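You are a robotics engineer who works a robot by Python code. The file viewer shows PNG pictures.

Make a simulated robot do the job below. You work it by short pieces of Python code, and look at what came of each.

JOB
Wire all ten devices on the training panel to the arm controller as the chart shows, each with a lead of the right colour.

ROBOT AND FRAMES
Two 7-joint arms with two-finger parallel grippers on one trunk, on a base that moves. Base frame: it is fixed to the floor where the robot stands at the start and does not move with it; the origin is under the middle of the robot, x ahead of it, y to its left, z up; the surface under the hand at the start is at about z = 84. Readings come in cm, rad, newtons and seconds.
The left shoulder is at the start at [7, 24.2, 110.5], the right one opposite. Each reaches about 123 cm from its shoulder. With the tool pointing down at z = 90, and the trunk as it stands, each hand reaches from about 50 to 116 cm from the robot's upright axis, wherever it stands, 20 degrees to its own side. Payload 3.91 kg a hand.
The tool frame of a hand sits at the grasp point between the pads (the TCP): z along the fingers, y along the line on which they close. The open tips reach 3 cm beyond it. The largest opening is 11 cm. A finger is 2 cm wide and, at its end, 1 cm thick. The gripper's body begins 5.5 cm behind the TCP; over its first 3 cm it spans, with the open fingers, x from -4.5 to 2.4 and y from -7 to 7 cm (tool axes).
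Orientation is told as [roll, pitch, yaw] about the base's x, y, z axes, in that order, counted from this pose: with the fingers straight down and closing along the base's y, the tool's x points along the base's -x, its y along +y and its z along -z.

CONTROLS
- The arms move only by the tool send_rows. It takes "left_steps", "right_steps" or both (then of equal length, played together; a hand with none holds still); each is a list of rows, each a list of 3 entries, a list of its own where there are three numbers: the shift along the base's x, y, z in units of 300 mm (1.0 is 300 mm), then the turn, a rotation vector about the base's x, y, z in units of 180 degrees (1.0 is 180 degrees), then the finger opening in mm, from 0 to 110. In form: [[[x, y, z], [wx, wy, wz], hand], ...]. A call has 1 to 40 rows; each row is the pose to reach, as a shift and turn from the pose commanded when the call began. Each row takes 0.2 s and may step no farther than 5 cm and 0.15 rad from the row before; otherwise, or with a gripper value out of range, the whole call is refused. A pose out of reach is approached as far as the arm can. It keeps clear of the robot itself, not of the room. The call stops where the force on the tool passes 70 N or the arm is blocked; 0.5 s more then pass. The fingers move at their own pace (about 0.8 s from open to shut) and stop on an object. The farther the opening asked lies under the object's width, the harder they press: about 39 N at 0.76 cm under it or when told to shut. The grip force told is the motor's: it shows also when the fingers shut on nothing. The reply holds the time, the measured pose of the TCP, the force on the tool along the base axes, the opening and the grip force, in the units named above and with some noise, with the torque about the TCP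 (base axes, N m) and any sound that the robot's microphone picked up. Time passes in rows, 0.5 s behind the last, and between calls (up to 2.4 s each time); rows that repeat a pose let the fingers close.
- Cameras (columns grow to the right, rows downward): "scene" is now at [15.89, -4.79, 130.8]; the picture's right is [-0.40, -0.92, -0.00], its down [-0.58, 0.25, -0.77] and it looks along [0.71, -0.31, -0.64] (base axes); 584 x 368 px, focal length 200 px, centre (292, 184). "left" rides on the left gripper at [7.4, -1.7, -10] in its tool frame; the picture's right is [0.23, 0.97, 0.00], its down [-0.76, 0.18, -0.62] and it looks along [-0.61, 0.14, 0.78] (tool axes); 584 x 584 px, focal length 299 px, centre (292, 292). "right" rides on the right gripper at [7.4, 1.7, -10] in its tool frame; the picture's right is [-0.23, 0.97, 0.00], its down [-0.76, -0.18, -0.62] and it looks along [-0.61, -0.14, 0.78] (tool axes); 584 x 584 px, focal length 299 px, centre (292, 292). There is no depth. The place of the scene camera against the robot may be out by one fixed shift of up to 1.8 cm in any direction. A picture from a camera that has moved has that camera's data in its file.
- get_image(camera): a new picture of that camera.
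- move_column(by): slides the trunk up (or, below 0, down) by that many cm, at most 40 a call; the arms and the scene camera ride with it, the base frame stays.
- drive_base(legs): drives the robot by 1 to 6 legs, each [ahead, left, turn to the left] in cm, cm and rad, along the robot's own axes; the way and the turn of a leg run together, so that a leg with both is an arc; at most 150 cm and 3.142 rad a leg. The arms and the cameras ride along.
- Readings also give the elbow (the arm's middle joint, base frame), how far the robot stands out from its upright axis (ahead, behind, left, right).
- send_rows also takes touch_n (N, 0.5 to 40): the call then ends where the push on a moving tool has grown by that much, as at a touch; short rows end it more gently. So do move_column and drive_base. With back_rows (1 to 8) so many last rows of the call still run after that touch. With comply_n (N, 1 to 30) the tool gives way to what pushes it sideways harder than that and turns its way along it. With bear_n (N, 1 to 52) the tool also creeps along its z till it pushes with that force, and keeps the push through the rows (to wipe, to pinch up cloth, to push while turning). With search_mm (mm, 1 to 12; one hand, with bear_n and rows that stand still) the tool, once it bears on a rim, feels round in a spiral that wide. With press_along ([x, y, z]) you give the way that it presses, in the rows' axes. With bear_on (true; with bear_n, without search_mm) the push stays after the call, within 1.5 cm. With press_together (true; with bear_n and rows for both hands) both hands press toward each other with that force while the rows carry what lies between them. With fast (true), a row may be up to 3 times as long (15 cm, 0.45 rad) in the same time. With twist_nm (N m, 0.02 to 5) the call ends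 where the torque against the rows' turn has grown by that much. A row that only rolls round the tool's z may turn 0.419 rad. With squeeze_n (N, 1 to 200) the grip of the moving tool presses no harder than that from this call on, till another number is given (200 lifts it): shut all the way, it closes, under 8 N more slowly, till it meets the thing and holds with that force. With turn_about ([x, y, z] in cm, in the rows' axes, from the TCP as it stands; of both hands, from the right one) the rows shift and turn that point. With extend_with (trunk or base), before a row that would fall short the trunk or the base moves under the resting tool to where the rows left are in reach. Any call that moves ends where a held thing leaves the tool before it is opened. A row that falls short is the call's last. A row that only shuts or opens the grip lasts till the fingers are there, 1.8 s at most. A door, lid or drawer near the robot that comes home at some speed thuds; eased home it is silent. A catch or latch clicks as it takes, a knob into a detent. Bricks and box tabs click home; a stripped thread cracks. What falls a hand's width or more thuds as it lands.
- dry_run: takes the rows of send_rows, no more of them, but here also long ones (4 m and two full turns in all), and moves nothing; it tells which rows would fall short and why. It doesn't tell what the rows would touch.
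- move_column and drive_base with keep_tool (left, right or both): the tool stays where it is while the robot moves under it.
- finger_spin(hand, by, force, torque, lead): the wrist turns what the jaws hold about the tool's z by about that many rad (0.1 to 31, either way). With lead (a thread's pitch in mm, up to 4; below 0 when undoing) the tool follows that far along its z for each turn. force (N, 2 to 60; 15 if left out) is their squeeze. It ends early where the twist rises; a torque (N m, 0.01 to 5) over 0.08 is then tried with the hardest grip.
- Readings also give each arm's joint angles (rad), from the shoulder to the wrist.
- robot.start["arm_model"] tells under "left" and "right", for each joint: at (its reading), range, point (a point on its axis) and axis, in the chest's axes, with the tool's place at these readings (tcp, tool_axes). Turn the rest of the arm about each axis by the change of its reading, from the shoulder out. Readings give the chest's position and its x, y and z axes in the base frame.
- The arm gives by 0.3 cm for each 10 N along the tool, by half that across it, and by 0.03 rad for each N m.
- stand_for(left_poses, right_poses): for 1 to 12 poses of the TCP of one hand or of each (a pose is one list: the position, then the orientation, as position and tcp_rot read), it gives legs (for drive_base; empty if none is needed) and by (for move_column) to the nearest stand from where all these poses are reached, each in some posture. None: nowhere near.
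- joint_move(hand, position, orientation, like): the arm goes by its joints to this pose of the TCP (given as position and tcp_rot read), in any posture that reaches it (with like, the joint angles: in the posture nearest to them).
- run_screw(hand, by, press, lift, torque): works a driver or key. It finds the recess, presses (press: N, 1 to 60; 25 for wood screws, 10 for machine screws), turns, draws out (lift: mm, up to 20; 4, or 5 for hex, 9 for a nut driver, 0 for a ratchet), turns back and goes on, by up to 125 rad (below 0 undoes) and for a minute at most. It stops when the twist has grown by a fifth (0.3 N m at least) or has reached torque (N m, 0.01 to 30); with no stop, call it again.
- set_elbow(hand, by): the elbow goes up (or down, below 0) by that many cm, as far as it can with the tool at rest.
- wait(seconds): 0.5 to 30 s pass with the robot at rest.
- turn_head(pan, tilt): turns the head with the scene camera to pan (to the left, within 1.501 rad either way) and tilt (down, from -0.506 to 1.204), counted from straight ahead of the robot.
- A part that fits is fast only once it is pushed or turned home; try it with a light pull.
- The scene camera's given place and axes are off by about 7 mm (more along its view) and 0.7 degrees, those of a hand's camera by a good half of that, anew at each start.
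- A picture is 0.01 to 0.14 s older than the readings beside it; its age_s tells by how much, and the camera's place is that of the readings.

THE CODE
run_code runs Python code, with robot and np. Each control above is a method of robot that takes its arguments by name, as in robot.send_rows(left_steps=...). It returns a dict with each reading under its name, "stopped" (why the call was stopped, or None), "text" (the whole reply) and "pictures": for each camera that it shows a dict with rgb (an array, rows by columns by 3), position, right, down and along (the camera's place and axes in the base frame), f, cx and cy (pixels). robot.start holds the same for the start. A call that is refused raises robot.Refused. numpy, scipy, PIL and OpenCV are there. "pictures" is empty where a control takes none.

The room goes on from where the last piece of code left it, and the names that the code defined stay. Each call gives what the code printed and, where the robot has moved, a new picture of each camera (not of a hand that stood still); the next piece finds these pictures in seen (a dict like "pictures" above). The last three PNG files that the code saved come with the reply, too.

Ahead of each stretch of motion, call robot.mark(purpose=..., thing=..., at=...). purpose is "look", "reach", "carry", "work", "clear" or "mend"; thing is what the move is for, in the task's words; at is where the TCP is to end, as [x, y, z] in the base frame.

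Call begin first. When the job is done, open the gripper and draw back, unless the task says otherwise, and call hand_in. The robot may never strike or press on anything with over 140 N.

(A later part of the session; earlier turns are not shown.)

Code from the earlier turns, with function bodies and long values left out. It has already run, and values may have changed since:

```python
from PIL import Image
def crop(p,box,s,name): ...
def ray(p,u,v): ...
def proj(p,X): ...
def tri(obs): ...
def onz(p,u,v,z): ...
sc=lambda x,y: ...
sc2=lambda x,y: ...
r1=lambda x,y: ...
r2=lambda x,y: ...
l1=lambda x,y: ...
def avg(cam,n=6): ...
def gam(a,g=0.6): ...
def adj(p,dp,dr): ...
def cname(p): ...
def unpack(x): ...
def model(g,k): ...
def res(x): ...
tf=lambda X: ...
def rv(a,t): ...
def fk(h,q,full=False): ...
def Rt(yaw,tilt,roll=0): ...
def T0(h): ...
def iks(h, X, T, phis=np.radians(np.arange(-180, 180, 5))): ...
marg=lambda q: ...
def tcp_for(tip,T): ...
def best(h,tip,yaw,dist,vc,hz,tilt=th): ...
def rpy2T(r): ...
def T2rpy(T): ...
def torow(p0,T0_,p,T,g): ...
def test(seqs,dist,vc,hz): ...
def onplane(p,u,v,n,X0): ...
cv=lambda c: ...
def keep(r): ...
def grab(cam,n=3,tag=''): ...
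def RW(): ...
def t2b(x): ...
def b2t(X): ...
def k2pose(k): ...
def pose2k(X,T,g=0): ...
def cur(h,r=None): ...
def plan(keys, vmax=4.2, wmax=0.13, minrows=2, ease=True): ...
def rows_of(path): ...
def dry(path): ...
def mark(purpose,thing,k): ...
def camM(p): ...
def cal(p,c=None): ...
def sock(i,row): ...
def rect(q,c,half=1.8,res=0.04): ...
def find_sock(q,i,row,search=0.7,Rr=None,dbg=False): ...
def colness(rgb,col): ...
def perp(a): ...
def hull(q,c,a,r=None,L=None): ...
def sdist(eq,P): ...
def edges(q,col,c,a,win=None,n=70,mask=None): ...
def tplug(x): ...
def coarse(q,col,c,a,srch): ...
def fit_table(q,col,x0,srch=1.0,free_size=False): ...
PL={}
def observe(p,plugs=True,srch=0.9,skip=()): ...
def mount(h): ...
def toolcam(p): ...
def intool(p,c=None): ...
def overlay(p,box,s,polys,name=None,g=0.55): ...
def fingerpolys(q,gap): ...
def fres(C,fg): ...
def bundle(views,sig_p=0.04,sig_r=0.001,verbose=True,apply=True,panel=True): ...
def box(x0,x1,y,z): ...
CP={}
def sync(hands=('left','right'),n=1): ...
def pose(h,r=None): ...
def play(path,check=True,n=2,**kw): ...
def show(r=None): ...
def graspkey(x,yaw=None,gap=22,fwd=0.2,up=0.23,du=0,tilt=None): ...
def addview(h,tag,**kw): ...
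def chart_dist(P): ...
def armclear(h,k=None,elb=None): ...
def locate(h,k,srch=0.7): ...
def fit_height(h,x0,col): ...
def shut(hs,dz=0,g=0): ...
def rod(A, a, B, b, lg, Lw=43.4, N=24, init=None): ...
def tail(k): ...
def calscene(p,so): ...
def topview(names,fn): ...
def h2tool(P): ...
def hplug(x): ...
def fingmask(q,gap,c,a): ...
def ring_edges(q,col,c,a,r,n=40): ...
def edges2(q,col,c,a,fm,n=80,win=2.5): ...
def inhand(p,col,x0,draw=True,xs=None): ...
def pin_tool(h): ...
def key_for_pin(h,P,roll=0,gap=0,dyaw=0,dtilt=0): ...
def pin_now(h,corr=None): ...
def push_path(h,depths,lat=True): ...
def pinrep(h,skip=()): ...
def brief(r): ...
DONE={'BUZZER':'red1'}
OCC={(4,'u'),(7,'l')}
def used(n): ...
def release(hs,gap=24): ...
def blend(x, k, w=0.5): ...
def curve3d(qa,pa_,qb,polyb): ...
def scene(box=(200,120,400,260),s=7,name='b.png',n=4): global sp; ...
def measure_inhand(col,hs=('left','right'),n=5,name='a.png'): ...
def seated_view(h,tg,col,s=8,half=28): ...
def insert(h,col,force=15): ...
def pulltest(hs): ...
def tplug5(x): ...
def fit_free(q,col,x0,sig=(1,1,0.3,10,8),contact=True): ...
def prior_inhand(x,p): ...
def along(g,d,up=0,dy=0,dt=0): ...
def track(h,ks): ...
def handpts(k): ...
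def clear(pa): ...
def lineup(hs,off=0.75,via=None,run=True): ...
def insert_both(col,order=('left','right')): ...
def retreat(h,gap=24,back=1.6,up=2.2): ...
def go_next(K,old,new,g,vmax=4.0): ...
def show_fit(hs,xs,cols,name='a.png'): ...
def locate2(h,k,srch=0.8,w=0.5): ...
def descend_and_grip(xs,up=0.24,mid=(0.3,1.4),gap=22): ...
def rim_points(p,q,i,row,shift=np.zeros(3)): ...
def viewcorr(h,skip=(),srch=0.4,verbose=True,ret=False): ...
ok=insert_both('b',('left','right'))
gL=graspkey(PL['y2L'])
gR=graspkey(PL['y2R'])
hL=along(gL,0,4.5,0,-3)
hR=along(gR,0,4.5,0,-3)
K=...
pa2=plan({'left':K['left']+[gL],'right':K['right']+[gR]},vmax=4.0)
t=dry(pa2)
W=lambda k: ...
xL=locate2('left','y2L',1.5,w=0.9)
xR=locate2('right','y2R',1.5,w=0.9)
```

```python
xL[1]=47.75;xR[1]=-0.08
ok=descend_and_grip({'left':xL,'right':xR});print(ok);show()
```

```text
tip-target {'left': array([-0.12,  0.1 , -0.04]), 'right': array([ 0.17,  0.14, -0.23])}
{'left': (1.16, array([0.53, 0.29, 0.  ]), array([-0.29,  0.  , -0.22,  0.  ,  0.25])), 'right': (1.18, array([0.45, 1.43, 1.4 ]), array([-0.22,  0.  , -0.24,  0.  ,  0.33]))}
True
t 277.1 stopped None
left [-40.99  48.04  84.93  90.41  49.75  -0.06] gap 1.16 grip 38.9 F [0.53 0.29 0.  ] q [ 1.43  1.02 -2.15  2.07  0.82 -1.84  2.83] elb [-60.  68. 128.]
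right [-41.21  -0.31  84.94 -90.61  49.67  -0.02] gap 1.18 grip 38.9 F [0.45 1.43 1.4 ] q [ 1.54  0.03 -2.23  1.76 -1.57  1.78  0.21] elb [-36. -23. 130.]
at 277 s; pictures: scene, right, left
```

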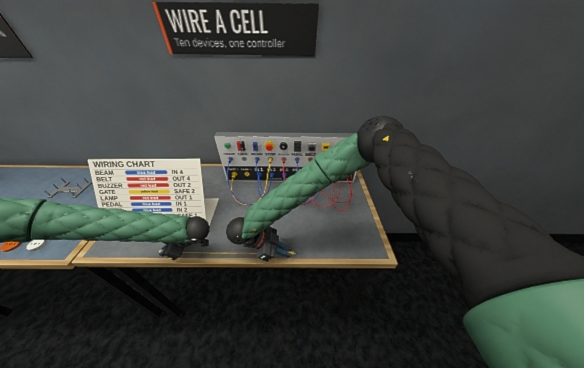

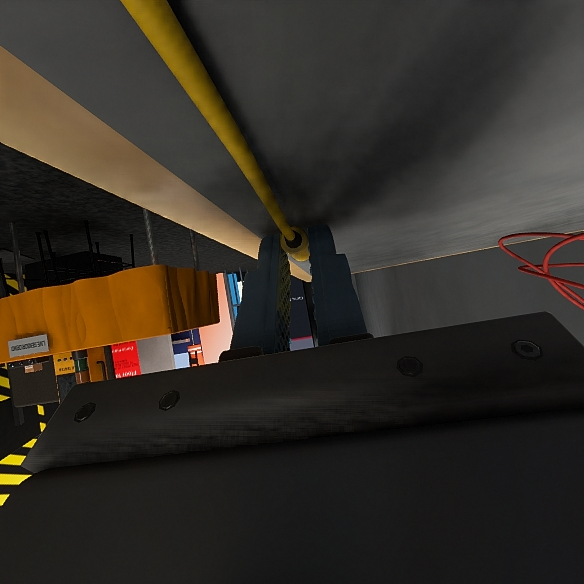

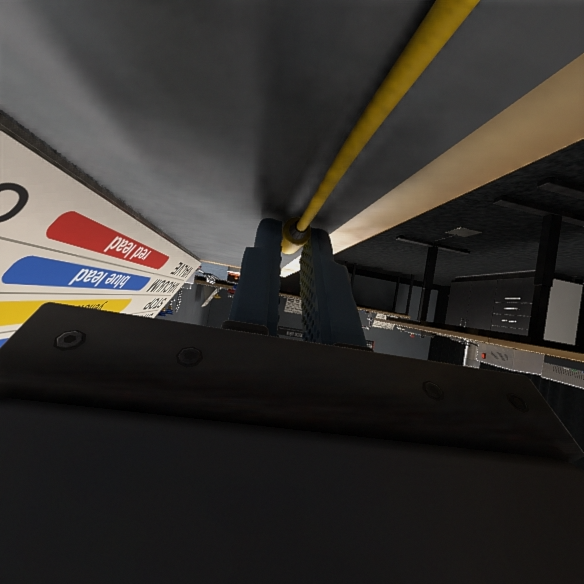

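```python
TG={'left':(1,'l'),'right':(1,'u')};ROLL={'left':10,'right':0}
K={'left':[cur('left')+[0,-0.2,2.5,0,0,0,0],[-41,42.5,98,63,48,0,0],[-30,30,105,30,48,3,0],[-16,23.5,103.5,6,49,8,0],[-6.5,cv(1),95.5,0,49,10,0]],
   'right':[cur('right')+[0,0.2,2.5,0,0,0,0],[-39.5,-0.5,98,-63,48,0,0],[-30,-3,104,-30,48,0,0],[-18,-0.5,104.5,-6,49,0,0],[-10,1.5,103,0,49,0,0]]}
pa=plan(K,vmax=4.0);print(dry(pa));clear(pa)
print([round(float(np.linalg.norm(a[:3]-b[:3])),1) for a,b in zip(pa['left'],pa['right'])])
print([round(float(np.linalg.norm(W(a)-W(b))),1) for a,b in zip(pa['left'],pa['right'])])
K3={'left':K['left']+[[-4,cv(1),90.2,0,49,10,0],[-1.3,cv(1),89.7,0,49,10,0]],'right':K['right']+[K['right'][-1]]*2}
p3=plan(K3,vmax=4.0);print(dry(p3));clear(p3)
tr=track('left',p3['left']);print([round(float(armclear('left',k,e)),1) for k,(q,e) in zip(p3['left'],tr)])
```

```text
every row is in reach
left rows 18 forearm axis to chart 13.4 hand to chart 6.8 body u max -11.3 body z min 90.7 cam z 89.0 q end [ 1.68  0.68 -2.19  1.8   0.49 -1.01  1.62] elb [-45.  56. 136.]
right rows 18 forearm axis to chart 24.5 hand to chart 20.9 body u max -14.8 body z min 90.7 cam z 89.0 q end [ 1.94  0.24 -2.36  1.83 -2.43  0.96 -1.06] elb [-39. -34. 151.]
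[48.0, 47.1, 45.9, 44.7, 43.3, 41.5, 39.4, 37.2, 35.1, 32.8, 30.4, 27.9, 25.6, 23.8, 22.8, 22.2, 22.2, 22.3]
[14.4, 13.8, 13.5, 13.6, 13.9, 14.1, 14.4, 14.7, 15.2, 16.1, 17.0, 17.7, 18.4, 18.8, 19.1, 19.6, 19.9, 20.1]
every row is in reach
left rows 21 forearm axis to chart 9.1 hand to chart 6.7 body u max -6.1 body z min 90.6 cam z 88.9 q end [ 1.59  0.6  -2.19  1.61  0.46 -0.91  1.62] elb [-43.  53. 132.]
right rows 21 forearm axis to chart 24.4 hand to chart 20.9 body u max -14.8 body z min 90.7 cam z 88.9 q end [ 1.94  0.24 -2.36  1.83 -2.43  0.96 -1.06] elb [-39. -34. 151.]
[17.0, 19.9, 23.0, 25.9, 28.5, 30.8, 32.0, 32.3, 32.1, 31.3, 29.8, 27.8, 25.5, 23.0, 20.3, 17.6, 15.1, 12.9, 11.1, 9.8, 9.1]
at 277 s; pictures: scene
```

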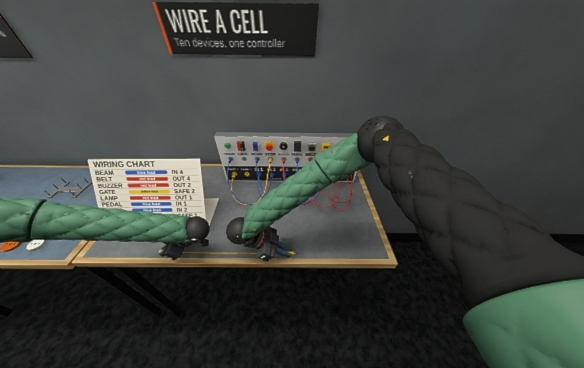

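```python
mark('carry','yellow lead, plug to SAFE2',key_for_pin('left',sock(1,'l')+[-0.75,0,0],roll=10))
r=play(pa,n=3);print(brief(r));show();print(armclear('left'))
measure_inhand('y',('left',))
scene((150,120,400,280),5)
```

```text
t 281.3 stopped None
left [-6.41 22.2  95.46 -0.26 49.27 10.  ] gap 1.16 grip 38.7 F [-0.24  0.98 -0.3 ] q [ 1.63  0.71 -2.12  1.81  0.45 -1.03  1.58] elb [-47.  57. 135.]
right [ -9.97   1.47 102.72  -0.21  48.81   0.15] gap 1.17 grip 38.6 F [-0.49 -0.7   0.2 ] q [ 1.87  0.29 -2.27  1.83 -2.45  1.04 -1.14] elb [-39. -37. 148.]
13.420176000662343
left inhand [-0.28 -0.02 -0.19 -0.12  1.61] prior [-0.29  0.   -0.22  0.    0.25] bias -0.03 rs 0.38 n 33 30 rms 0.51 pin tip [ 2.32 -0.02 -0.12]
at 282 s; pictures: scene, right, left, a.png, b.png
```

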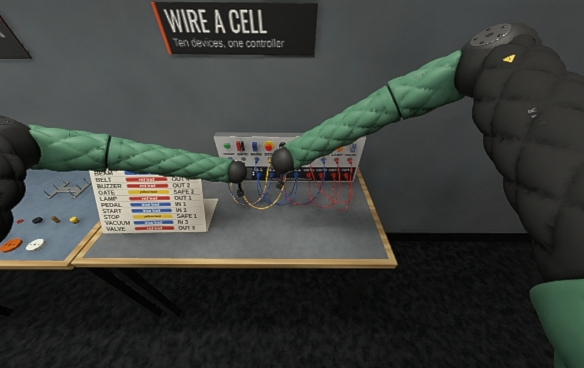

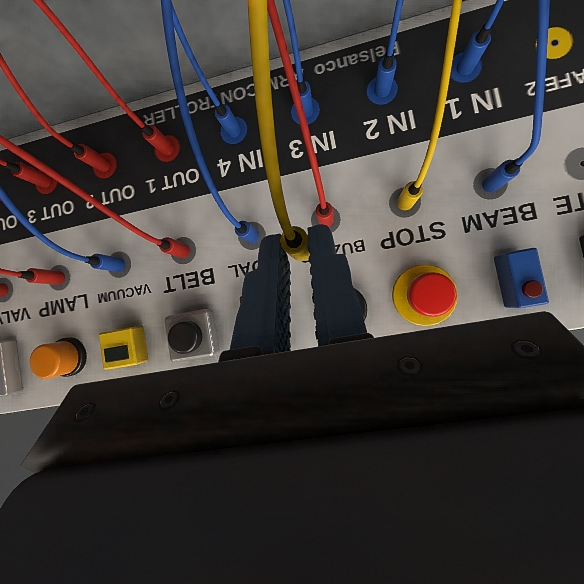

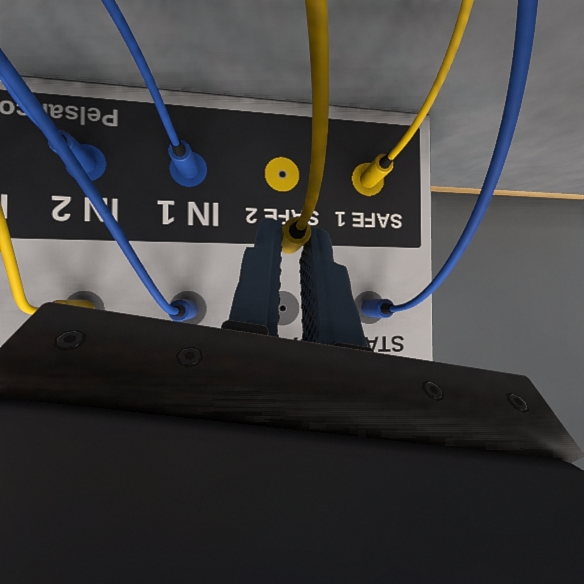

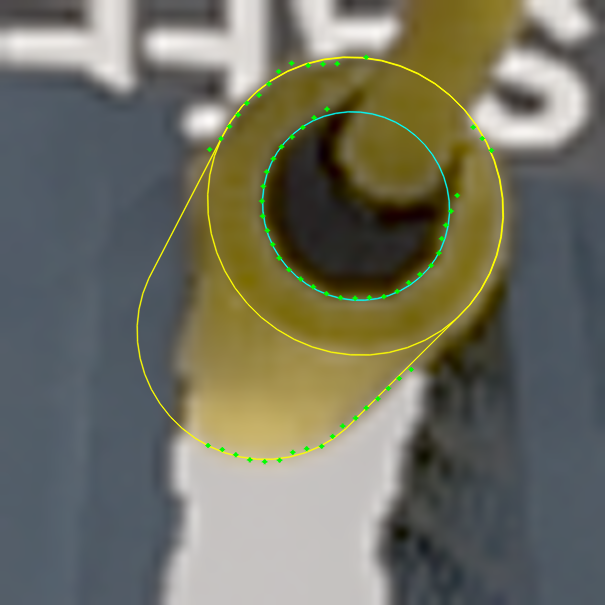

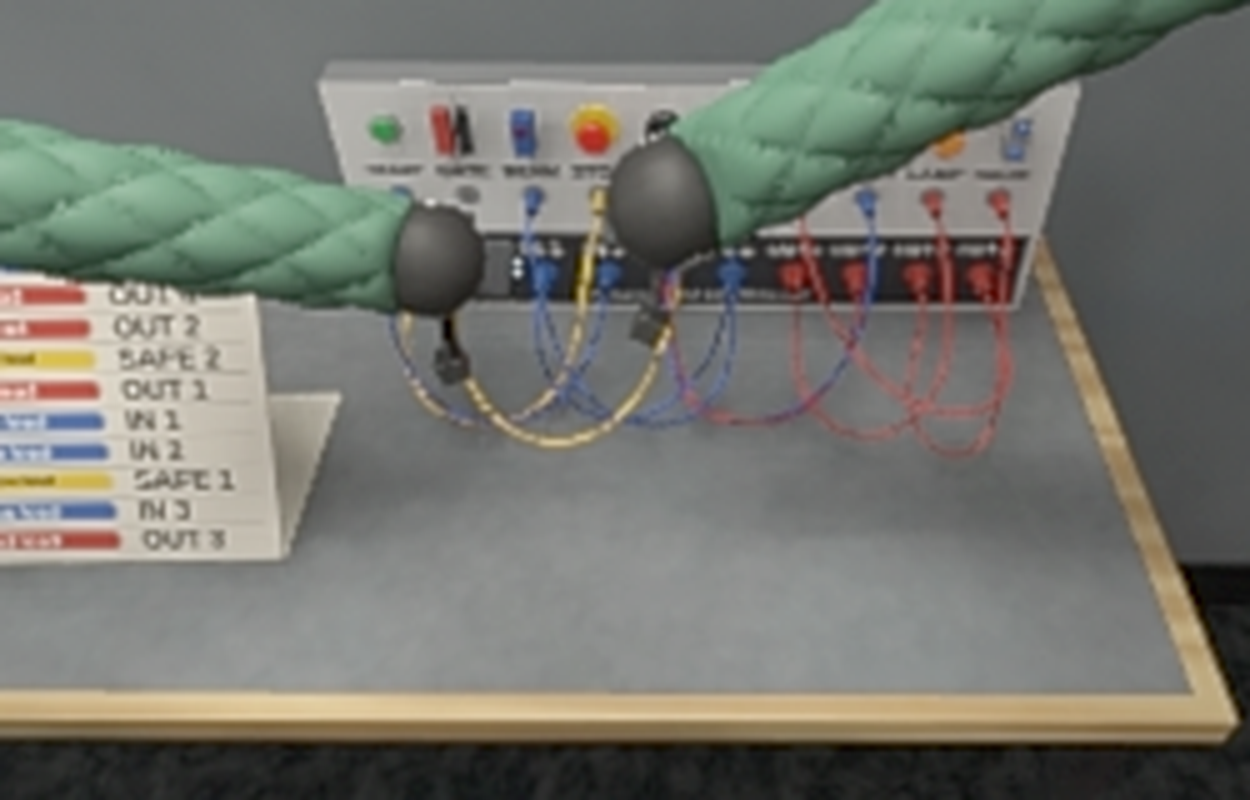

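```python
measure_inhand('y',('right',))
pa=lineup(['left'],run=False);clear(pa)
r=play(pa,n=3,touch_n=4);print(brief(r))
e=pinrep('left',OCC);print(armclear('left'))
scene((150,120,400,280),5)
```

```text
right inhand [-0.23  0.01 -0.1   0.81  1.06] prior [-0.22  0.   -0.24  0.    0.33] bias 0.09 rs 0.38 n 28 30 rms 0.40 pin tip [ 2.37  0.05 -0.05]
left rows 5 forearm axis to chart 9.5 hand to chart 7.2 body u max -7.8 body z min 92.4 cam z 91.2 q end [ 1.55  0.65 -2.12  1.67  0.44 -0.96  1.59] elb [-44.  55. 130.]

left (1, 'l') pin-socket [-0.74 -0.02 -0.05] axis [ 1.   -0.    0.01] F [-0.19  0.25  0.3 ] gap 1.16 corr [-0.04 -0.06 -0.09]
9.808278103763522
at 285 s; pictures: scene, left, a.png, b.png
```

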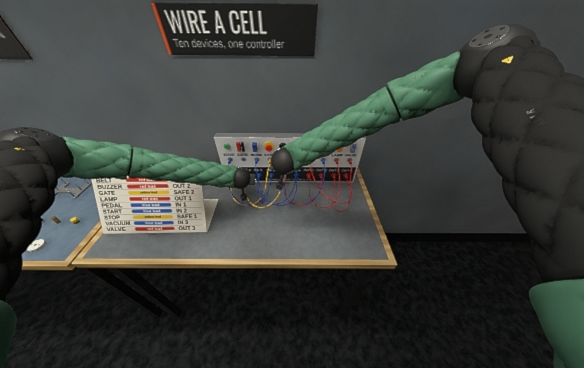

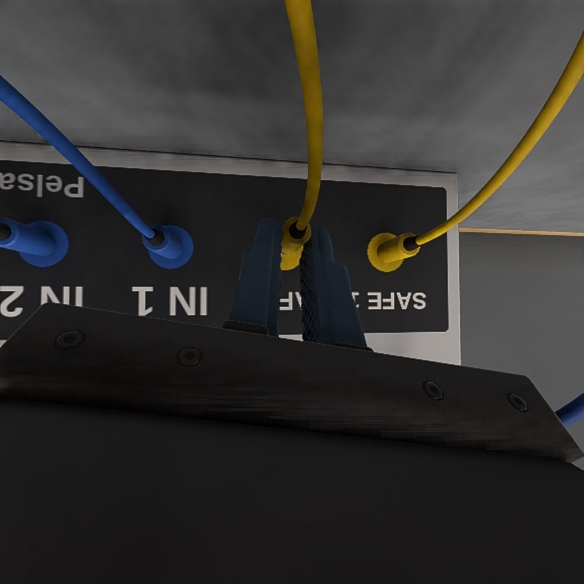

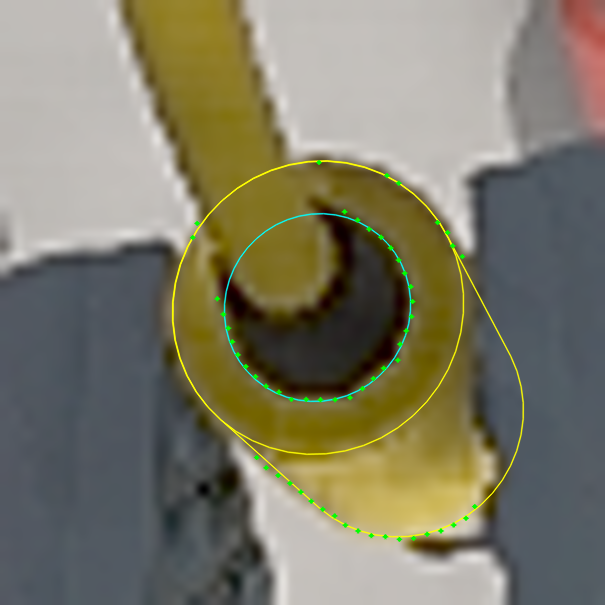

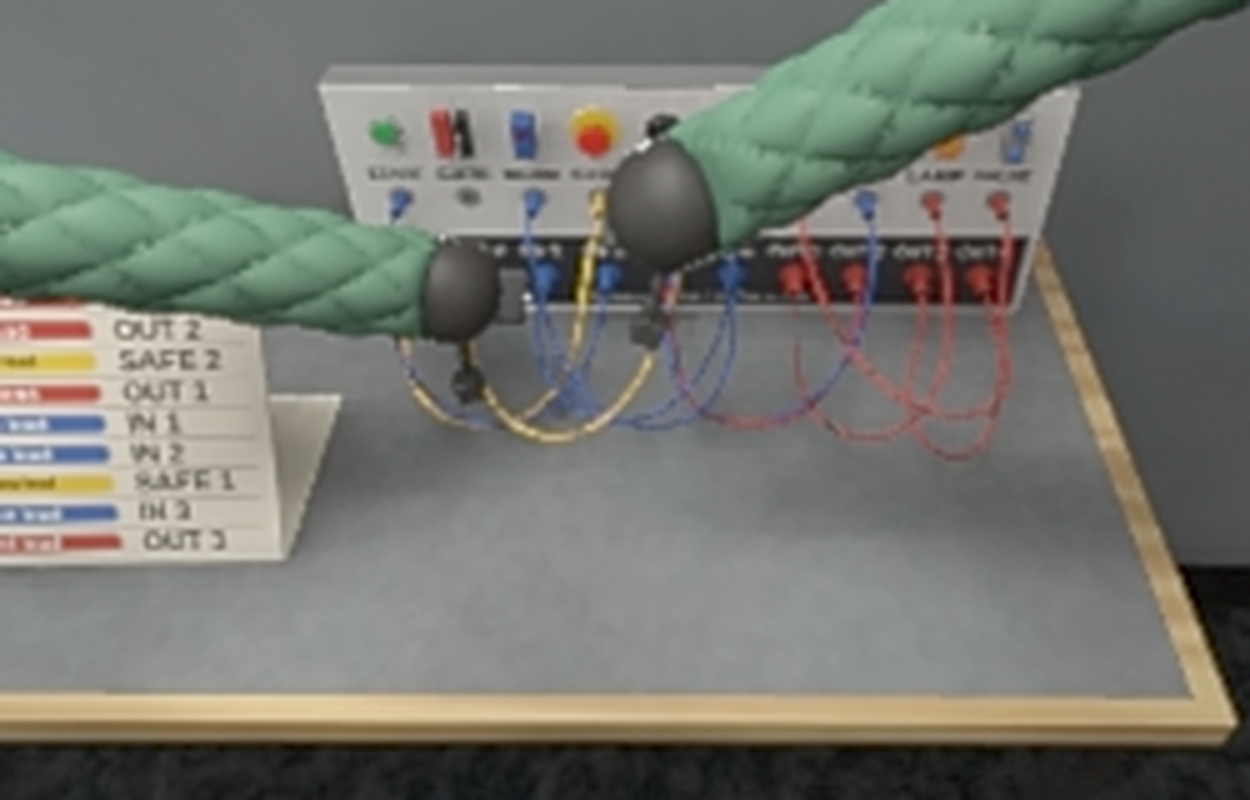

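```python
ok=insert_both('y',('left',));print(ok);show();print(armclear('left'))
scene((150,120,400,280),5)
```

```text
left (1, 'l') pin-socket [-0.74 -0.02 -0.05] axis [ 1.   -0.    0.01] F [-0.19  0.25  0.3 ] gap 1.16 corr [-0.04 -0.06 -0.09]
heard: snap | stopped in row 9 (left hand): the force on the tool changed by as much as was asked; the command
left (1, 'l') pin-socket [ 1.06 -0.01  0.07] axis [ 1.   -0.01  0.  ] F [-1.   -0.46 -0.4 ] gap 1.16 corr [ 0.05 -0.08 -0.08]
pull: stopped in row 2 (left hand): the force on the tool changed by as much as was asked; the commanded pose now li
   left moved 0.00 F [-1.13 -0.4  -0.2 ]
left (1, 'l') pin-socket [ 1.07 -0.01  0.07] axis [ 1. -0.  0.] F [-1.13 -0.4  -0.2 ] gap 1.16 corr [ 0.05 -0.09 -0.08]
True
t 288.7 stopped stopped in row 2 (left hand): the force on the tool changed by as much as was asked; the commanded pose now lies on the row's line, as far along as the tool got
left [-1.2  22.44 89.81 -0.1  48.66  9.55] gap 1.16 grip 39.0 F [-1.13 -0.4  -0.2 ] q [ 1.54  0.64 -2.1   1.62  0.44 -0.92  1.57] elb [-45.  53. 131.]
right [ -9.97   1.48 102.71  -0.21  48.83   0.15] gap 1.17 grip 39.2 F [ 0.46 -1.   -0.8 ] q [ 1.87  0.29 -2.27  1.83 -2.46  1.04 -1.13] elb [-39. -37. 148.]
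EXTRA {'stopped in row 2 (left hand)': "the force on the tool changed by as much as was asked; the commanded pose now lies on the row's line, as far along as the tool got"}
9.060522266588986
at 289 s; pictures: scene, left, b.png
```

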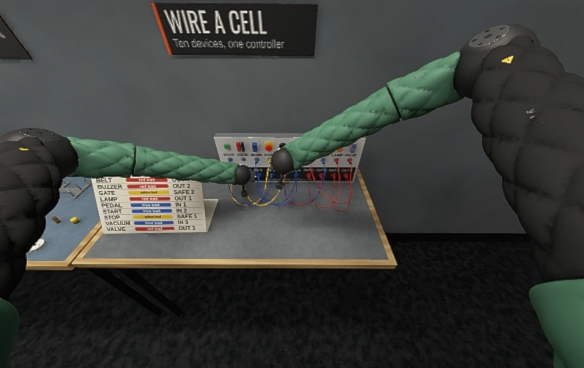

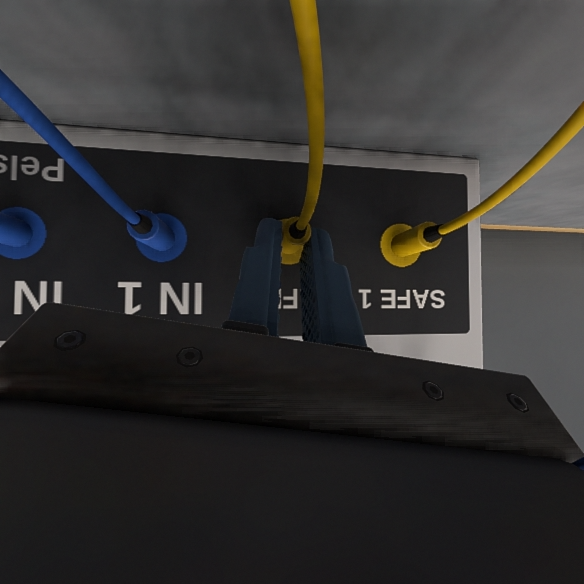

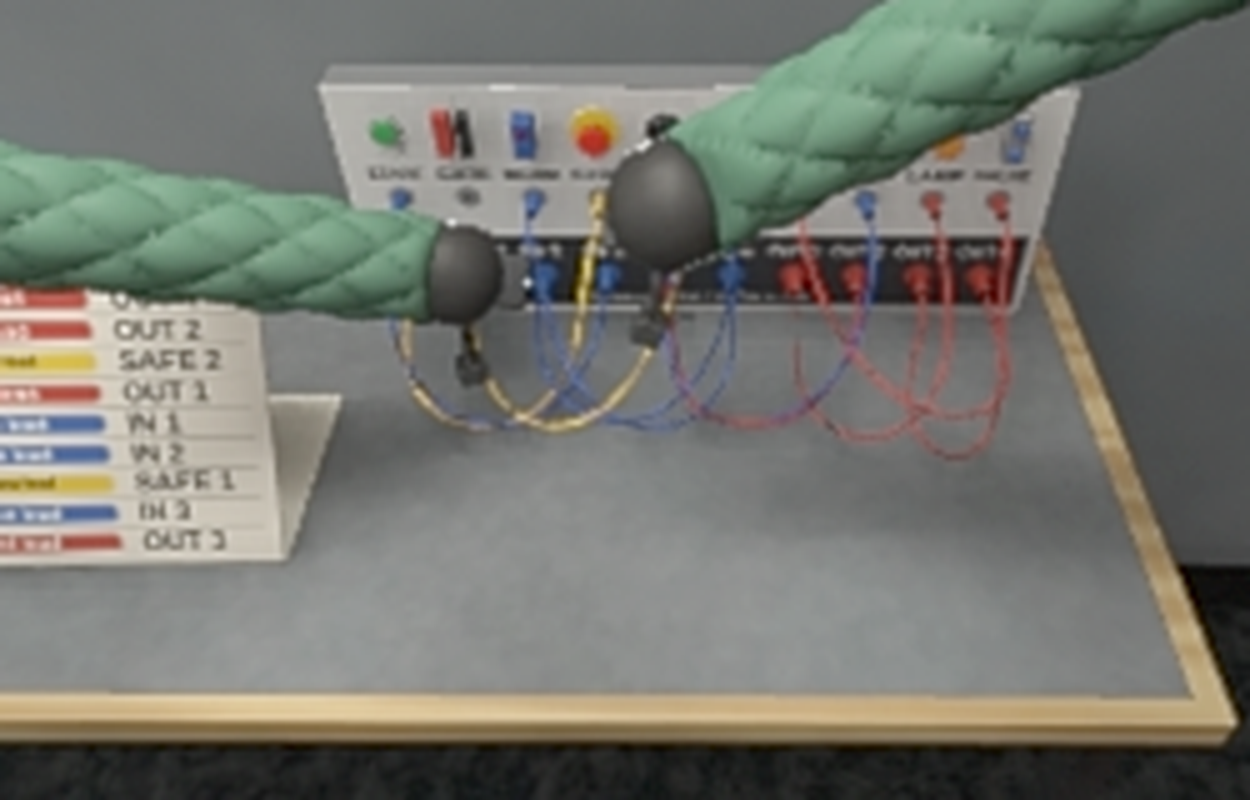

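```python
cR=cur('right')
K={'left':[retreat('left'),[-6.5,22.2,96.3,0,49,9,24],[-13,23,105,0,48,6,24],[-24,27,112,0,46,2,24],[-33,34,115,0,44,0,24],[-38,39,116,0,42,0,24]],
   'right':[cR,cR+[0,0.2,0,0,0,0,0],[-10.2,2.6,103,0,49,0,0],[-10.5,8,103.5,0,49,0,0],[-9.8,17,102.8,0,49,0,0],[-6.5,cv(1),99.7,0,49,0,0]]}
pa=plan(K,vmax=3.8);print(dry(pa));clear(pa)
print([round(float(np.linalg.norm(W(a)-W(b))),1) for a,b in zip(pa['left'],pa['right'])])
print([round(float(np.linalg.norm(np.array(handpts(a))[:,None]-np.array(handpts(b))[None],axis=2).min()),1) for a,b in zip(pa['left'],pa['right'])])
p3=plan({'left':K['left']+[K['left'][-1]],'right':K['right']+[[-1.2,cv(1),99.1,0,49,0,0]]},vmax=3.8);print(dry(p3));clear(p3)
```

```text
every row is in reach
left rows 16 forearm axis to chart 9.9 hand to chart 6.5 body u max -7.1 body z min 94.2 cam z 93.1 q end [ 2.04  1.54 -2.08  2.52  0.9  -1.16  1.12] elb [-84.  78. 134.]
right rows 16 forearm axis to chart 14.1 hand to chart 6.5 body u max -11.3 body z min 103.5 cam z 101.8 q end [ 1.74 -0.05 -2.18  1.45 -2.29  1.06 -1.22] elb [-35. -18. 141.]
[22.9, 20.9, 19.5, 18.7, 18.7, 19.3, 20.3, 21.6, 23.1, 24.9, 26.7, 28.7, 30.9, 34.3, 37.2, 38.6]
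[11.1, 9.5, 7.8, 7.6, 7.7, 8.0, 8.8, 10.1, 11.7, 11.7, 12.4, 13.8, 15.8, 19.2, 22.2, 23.7]
every row is in reach
left rows 17 forearm axis to chart 9.9 hand to chart 6.5 body u max -7.2 body z min 94.3 cam z 93.1 q end [ 2.04  1.54 -2.08  2.52  0.9  -1.16  1.12] elb [-84.  78. 134.]
right rows 17 forearm axis to chart 12.5 hand to chart 6.5 body u max -6.0 body z min 102.9 cam z 101.2 q end [ 1.71 -0.07 -2.19  1.3  -2.26  0.98 -1.31] elb [-35. -17. 139.]
at 289 s; pictures: scene
```

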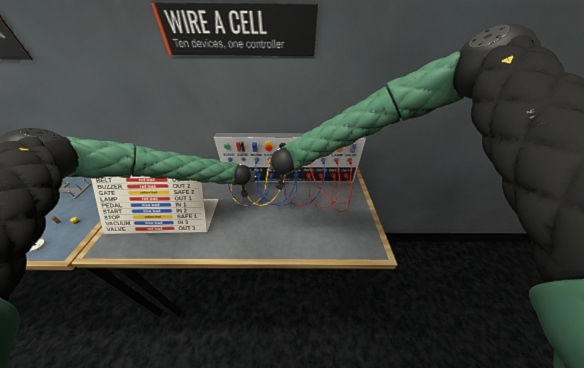

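```python
K['left'][4]=[-31,36,116,0,44,0,24];K['left'][5]=[-33.5,46,118,0,42,0,24]
pa=plan(K,vmax=3.8);t=dry(pa);print(t);clear(pa)
if 'every row' in t:
    mark('clear','yellow lead, SAFE2',K['left'][-1])
    release(['left'])
    pa=plan(K,vmax=3.8)
    mark('carry','yellow lead, plug to GATE',key_for_pin('right',sock(1,'u')+[-0.75,0,0]))
    r=play(pa,n=3);print(brief(r));show()
    measure_inhand('y',('right',))
    scene((150,120,400,280),5)
```

```text
every row is in reach
left rows 17 forearm axis to chart 9.9 hand to chart 6.5 body u max -7.1 body z min 94.2 cam z 93.1 q end [ 2.08  1.59 -2.05  2.37  1.02 -1.1   0.91] elb [-86.  78. 133.]
right rows 17 forearm axis to chart 14.1 hand to chart 6.5 body u max -11.3 body z min 103.5 cam z 101.8 q end [ 1.74 -0.05 -2.18  1.45 -2.29  1.06 -1.22] elb [-35. -18. 141.]

t 294.0 stopped None
left [-33.53  46.03 117.89  -0.07  42.14   0.3 ] gap 2.36 grip 0.0 F [0.44 0.26 0.6 ] q [ 2.01  1.59 -2.    2.38  0.99 -1.09  0.93] elb [-87.  78. 134.]
right [-6.54 22.18 99.8   0.27 49.26  0.04] gap 1.17 grip 38.7 F [ 0.83 -0.24 -0.3 ] q [ 1.74 -0.04 -2.19  1.45 -2.32  1.05 -1.21] elb [-37. -19. 142.]
right inhand [-0.22  0.   -0.1   0.38  1.22] prior [-0.22  0.   -0.24  0.    0.33] bias -0.09 rs 0.39 n 34 31 rms 0.49 pin tip [ 2.38  0.02 -0.04]
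at 294 s; pictures: scene, right, left, a.png, b.png
```

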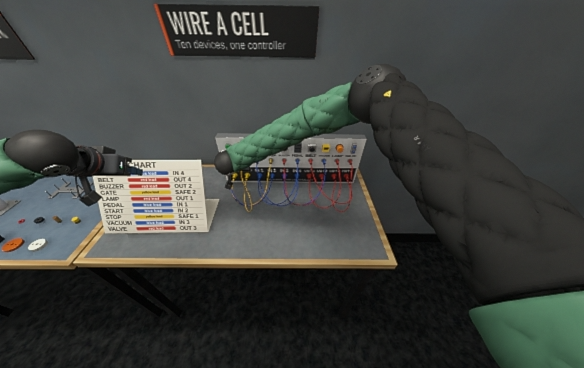

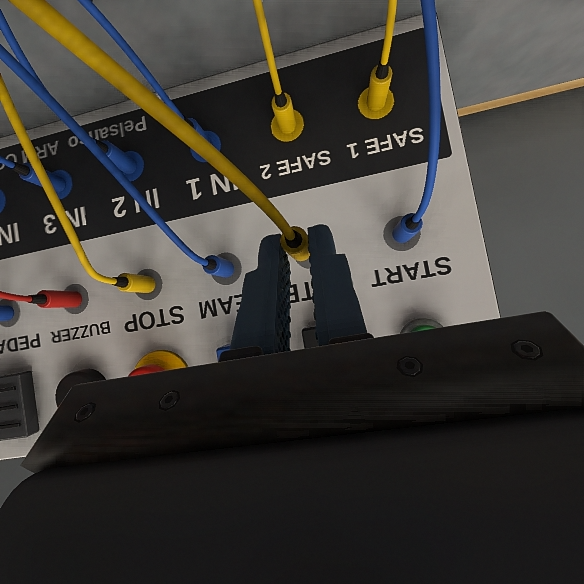

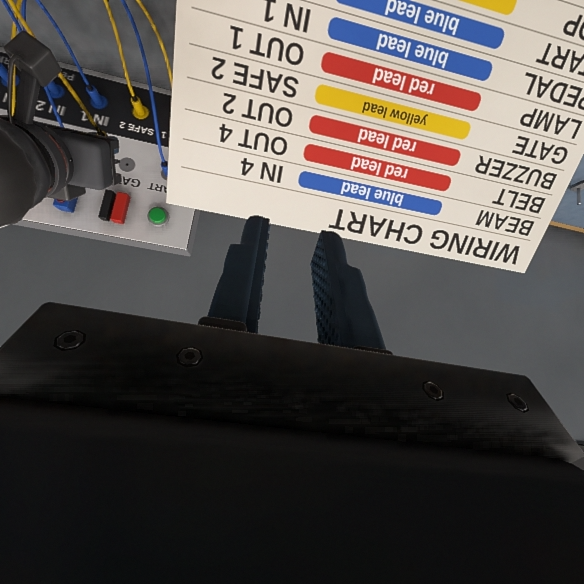

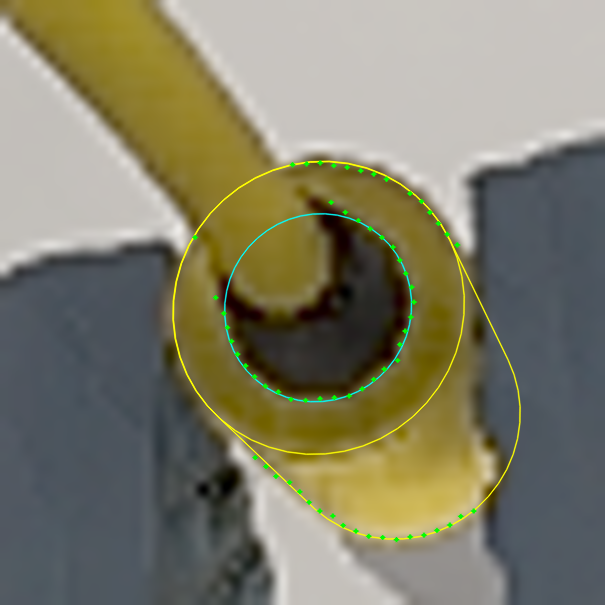

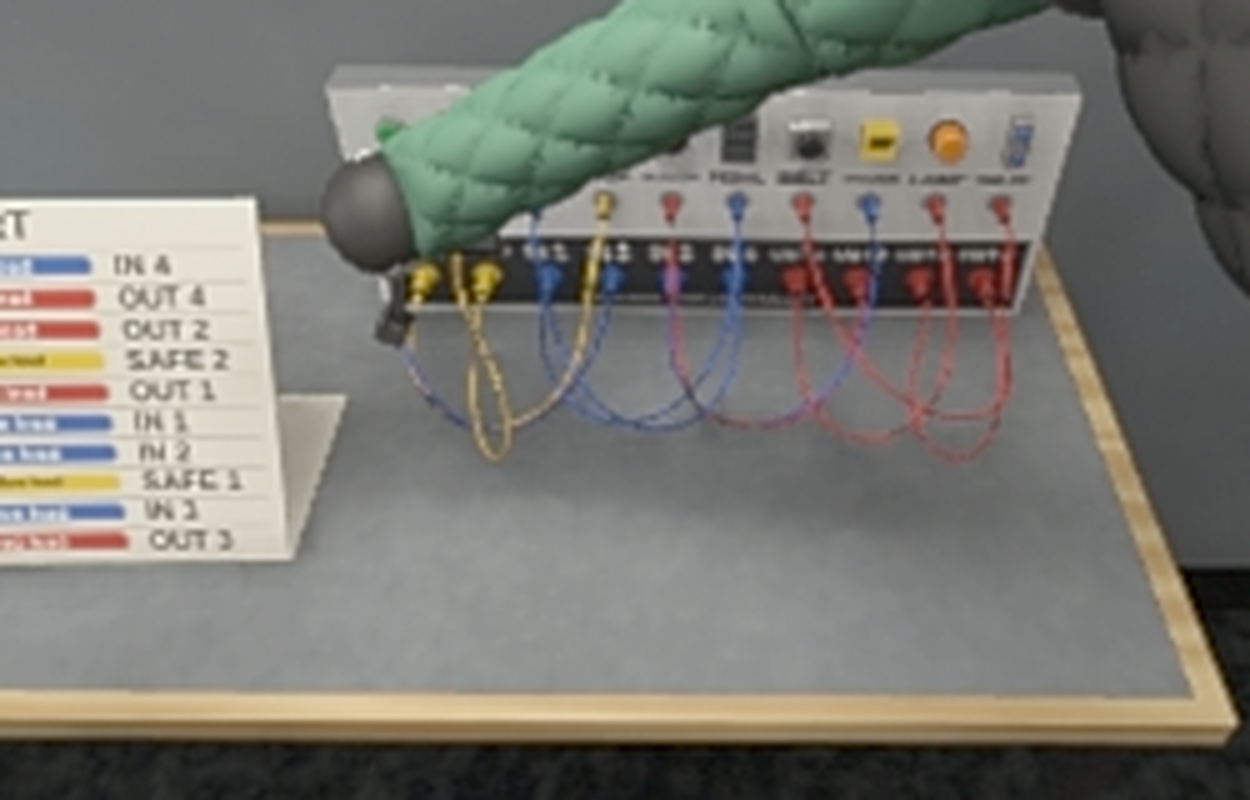

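```python
e=lineup(['right'])['right']
if abs(e[1])<0.25 and abs(e[2])<0.25:
    ok=insert_both('y',('right',));print(ok)
show()
scene((150,120,400,280),5)
```

```text
right (1, 'u') pin-socket [-0.73 -0.02  0.02] axis [ 1.   -0.01  0.01] F [-0.22  0.03 -0.6 ] gap 1.17 corr [-0.01 -0.07  0.01]
right (1, 'u') pin-socket [-0.73 -0.02  0.02] axis [ 1.   -0.01  0.01] F [-0.22  0.03 -0.6 ] gap 1.17 corr [-0.01 -0.07  0.01]
heard: snap | stopped in row 9 (right hand): the force on the tool changed by as much as was asked; the comman
right (1, 'u') pin-socket [1.   0.05 0.08] axis [ 1.   -0.01  0.01] F [-2.43 -2.13  1.6 ] gap 1.17 corr [-0.13 -0.11 -0.15]
pull: stopped in row 2 (right hand): the force on the tool changed by as much as was asked; the commanded pose now l
   right moved -0.12 F [ 1.47 -1.18 -1.  ]
right (1, 'u') pin-socket [1.   0.05 0.08] axis [ 1.   -0.01  0.01] F [ 1.47 -1.18 -1.  ] gap 1.17 corr [-0.01 -0.04 -0.09]
True
t 298.6 stopped stopped in row 2 (right hand): the force on the tool changed by as much as was asked; the commanded pose now lies on the row's line, as far along as the tool got
left [-33.63  45.97 117.88  -0.07  42.12   0.27] gap 2.36 grip 0.1 F [0.74 0.9  0.9 ] q [ 2.01  1.59 -2.    2.38  0.99 -1.09  0.93] elb [-87.  78. 134.]
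right [-1.27 22.46 99.21 -0.8  49.22 -0.17] gap 1.17 grip 39.4 F [ 1.47 -1.18 -1.  ] q [ 1.7  -0.07 -2.19  1.29 -2.28  0.99 -1.3 ] elb [-37. -18. 140.]
EXTRA {'stopped in row 2 (right hand)': "the force on the tool changed by as much as was asked; the commanded pose now lies on the row's line, as far along as the tool got"}
at 299 s; pictures: scene, right, b.png
```

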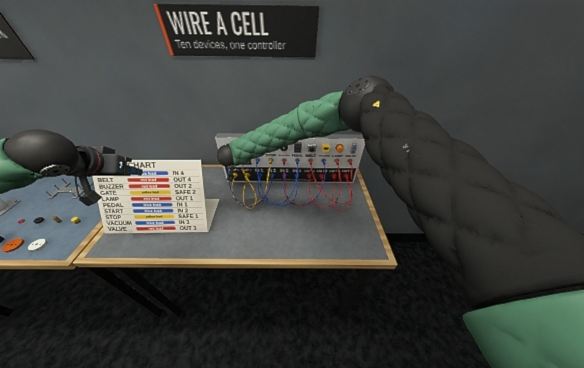

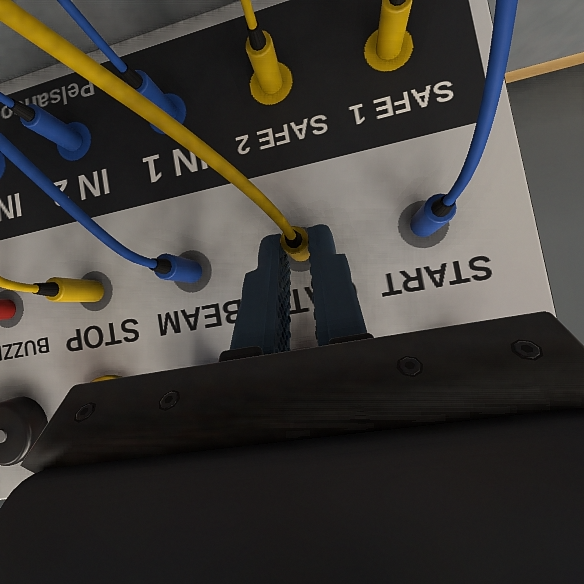

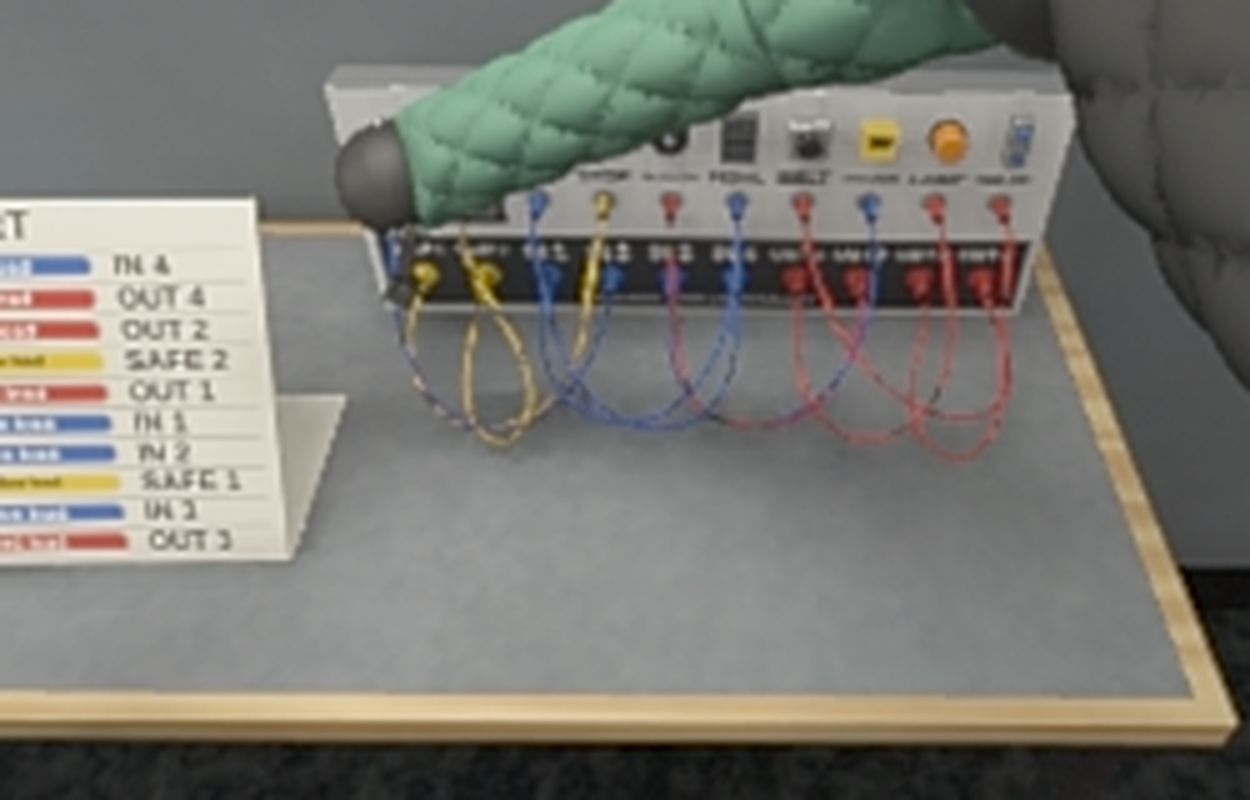

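```python
DONE['GATE']='y2';used('y2')
K={'right':[retreat('right'),[-7.5,20.5,104,0,48,0,26],[-15,12,109,0,46,0,40],[-24,-1,112,0,43,0,55]]}
pa=plan(K,vmax=3.8);t=dry(pa);print(t);clear(pa)
if 'every row' in t:
    mark('clear','yellow lead, GATE',K['right'][-1])
    release(['right'])
    r=play(plan(K,vmax=3.8),n=6);print(brief(r));show()
    im=Image.fromarray(gam(CP['right']['rgb'],0.75).astype(np.uint8)).rotate(180).resize((1460,1460),Image.BICUBIC).crop((0,560,1460,1460));im.save('a.png')
    scene((200,120,380,230),8)
```

```text
every row is in reach
right rows 12 forearm axis to chart 12.7 hand to chart 6.7 body u max -7.1 body z min 104.5 cam z 102.9 q end [ 2.03  0.43 -2.2   2.17 -2.26  1.15 -1.16] elb [-43. -43. 155.]

t 302.3 stopped None
left [-33.61  45.97 117.87  -0.07  42.12   0.26] gap 2.36 grip 0.0 F [0.68 0.77 0.  ] q [ 2.01  1.59 -2.    2.37  1.   -1.08  0.92] elb [-87.  78. 134.]
right [-23.95  -1.16 112.05   0.27  42.89  -0.07] gap 5.44 grip 0.1 F [0.18 0.38 0.3 ] q [ 2.03  0.42 -2.2   2.16 -2.27  1.16 -1.16] elb [-44. -44. 155.]
at 302 s; pictures: scene, right, a.png, b.png
```

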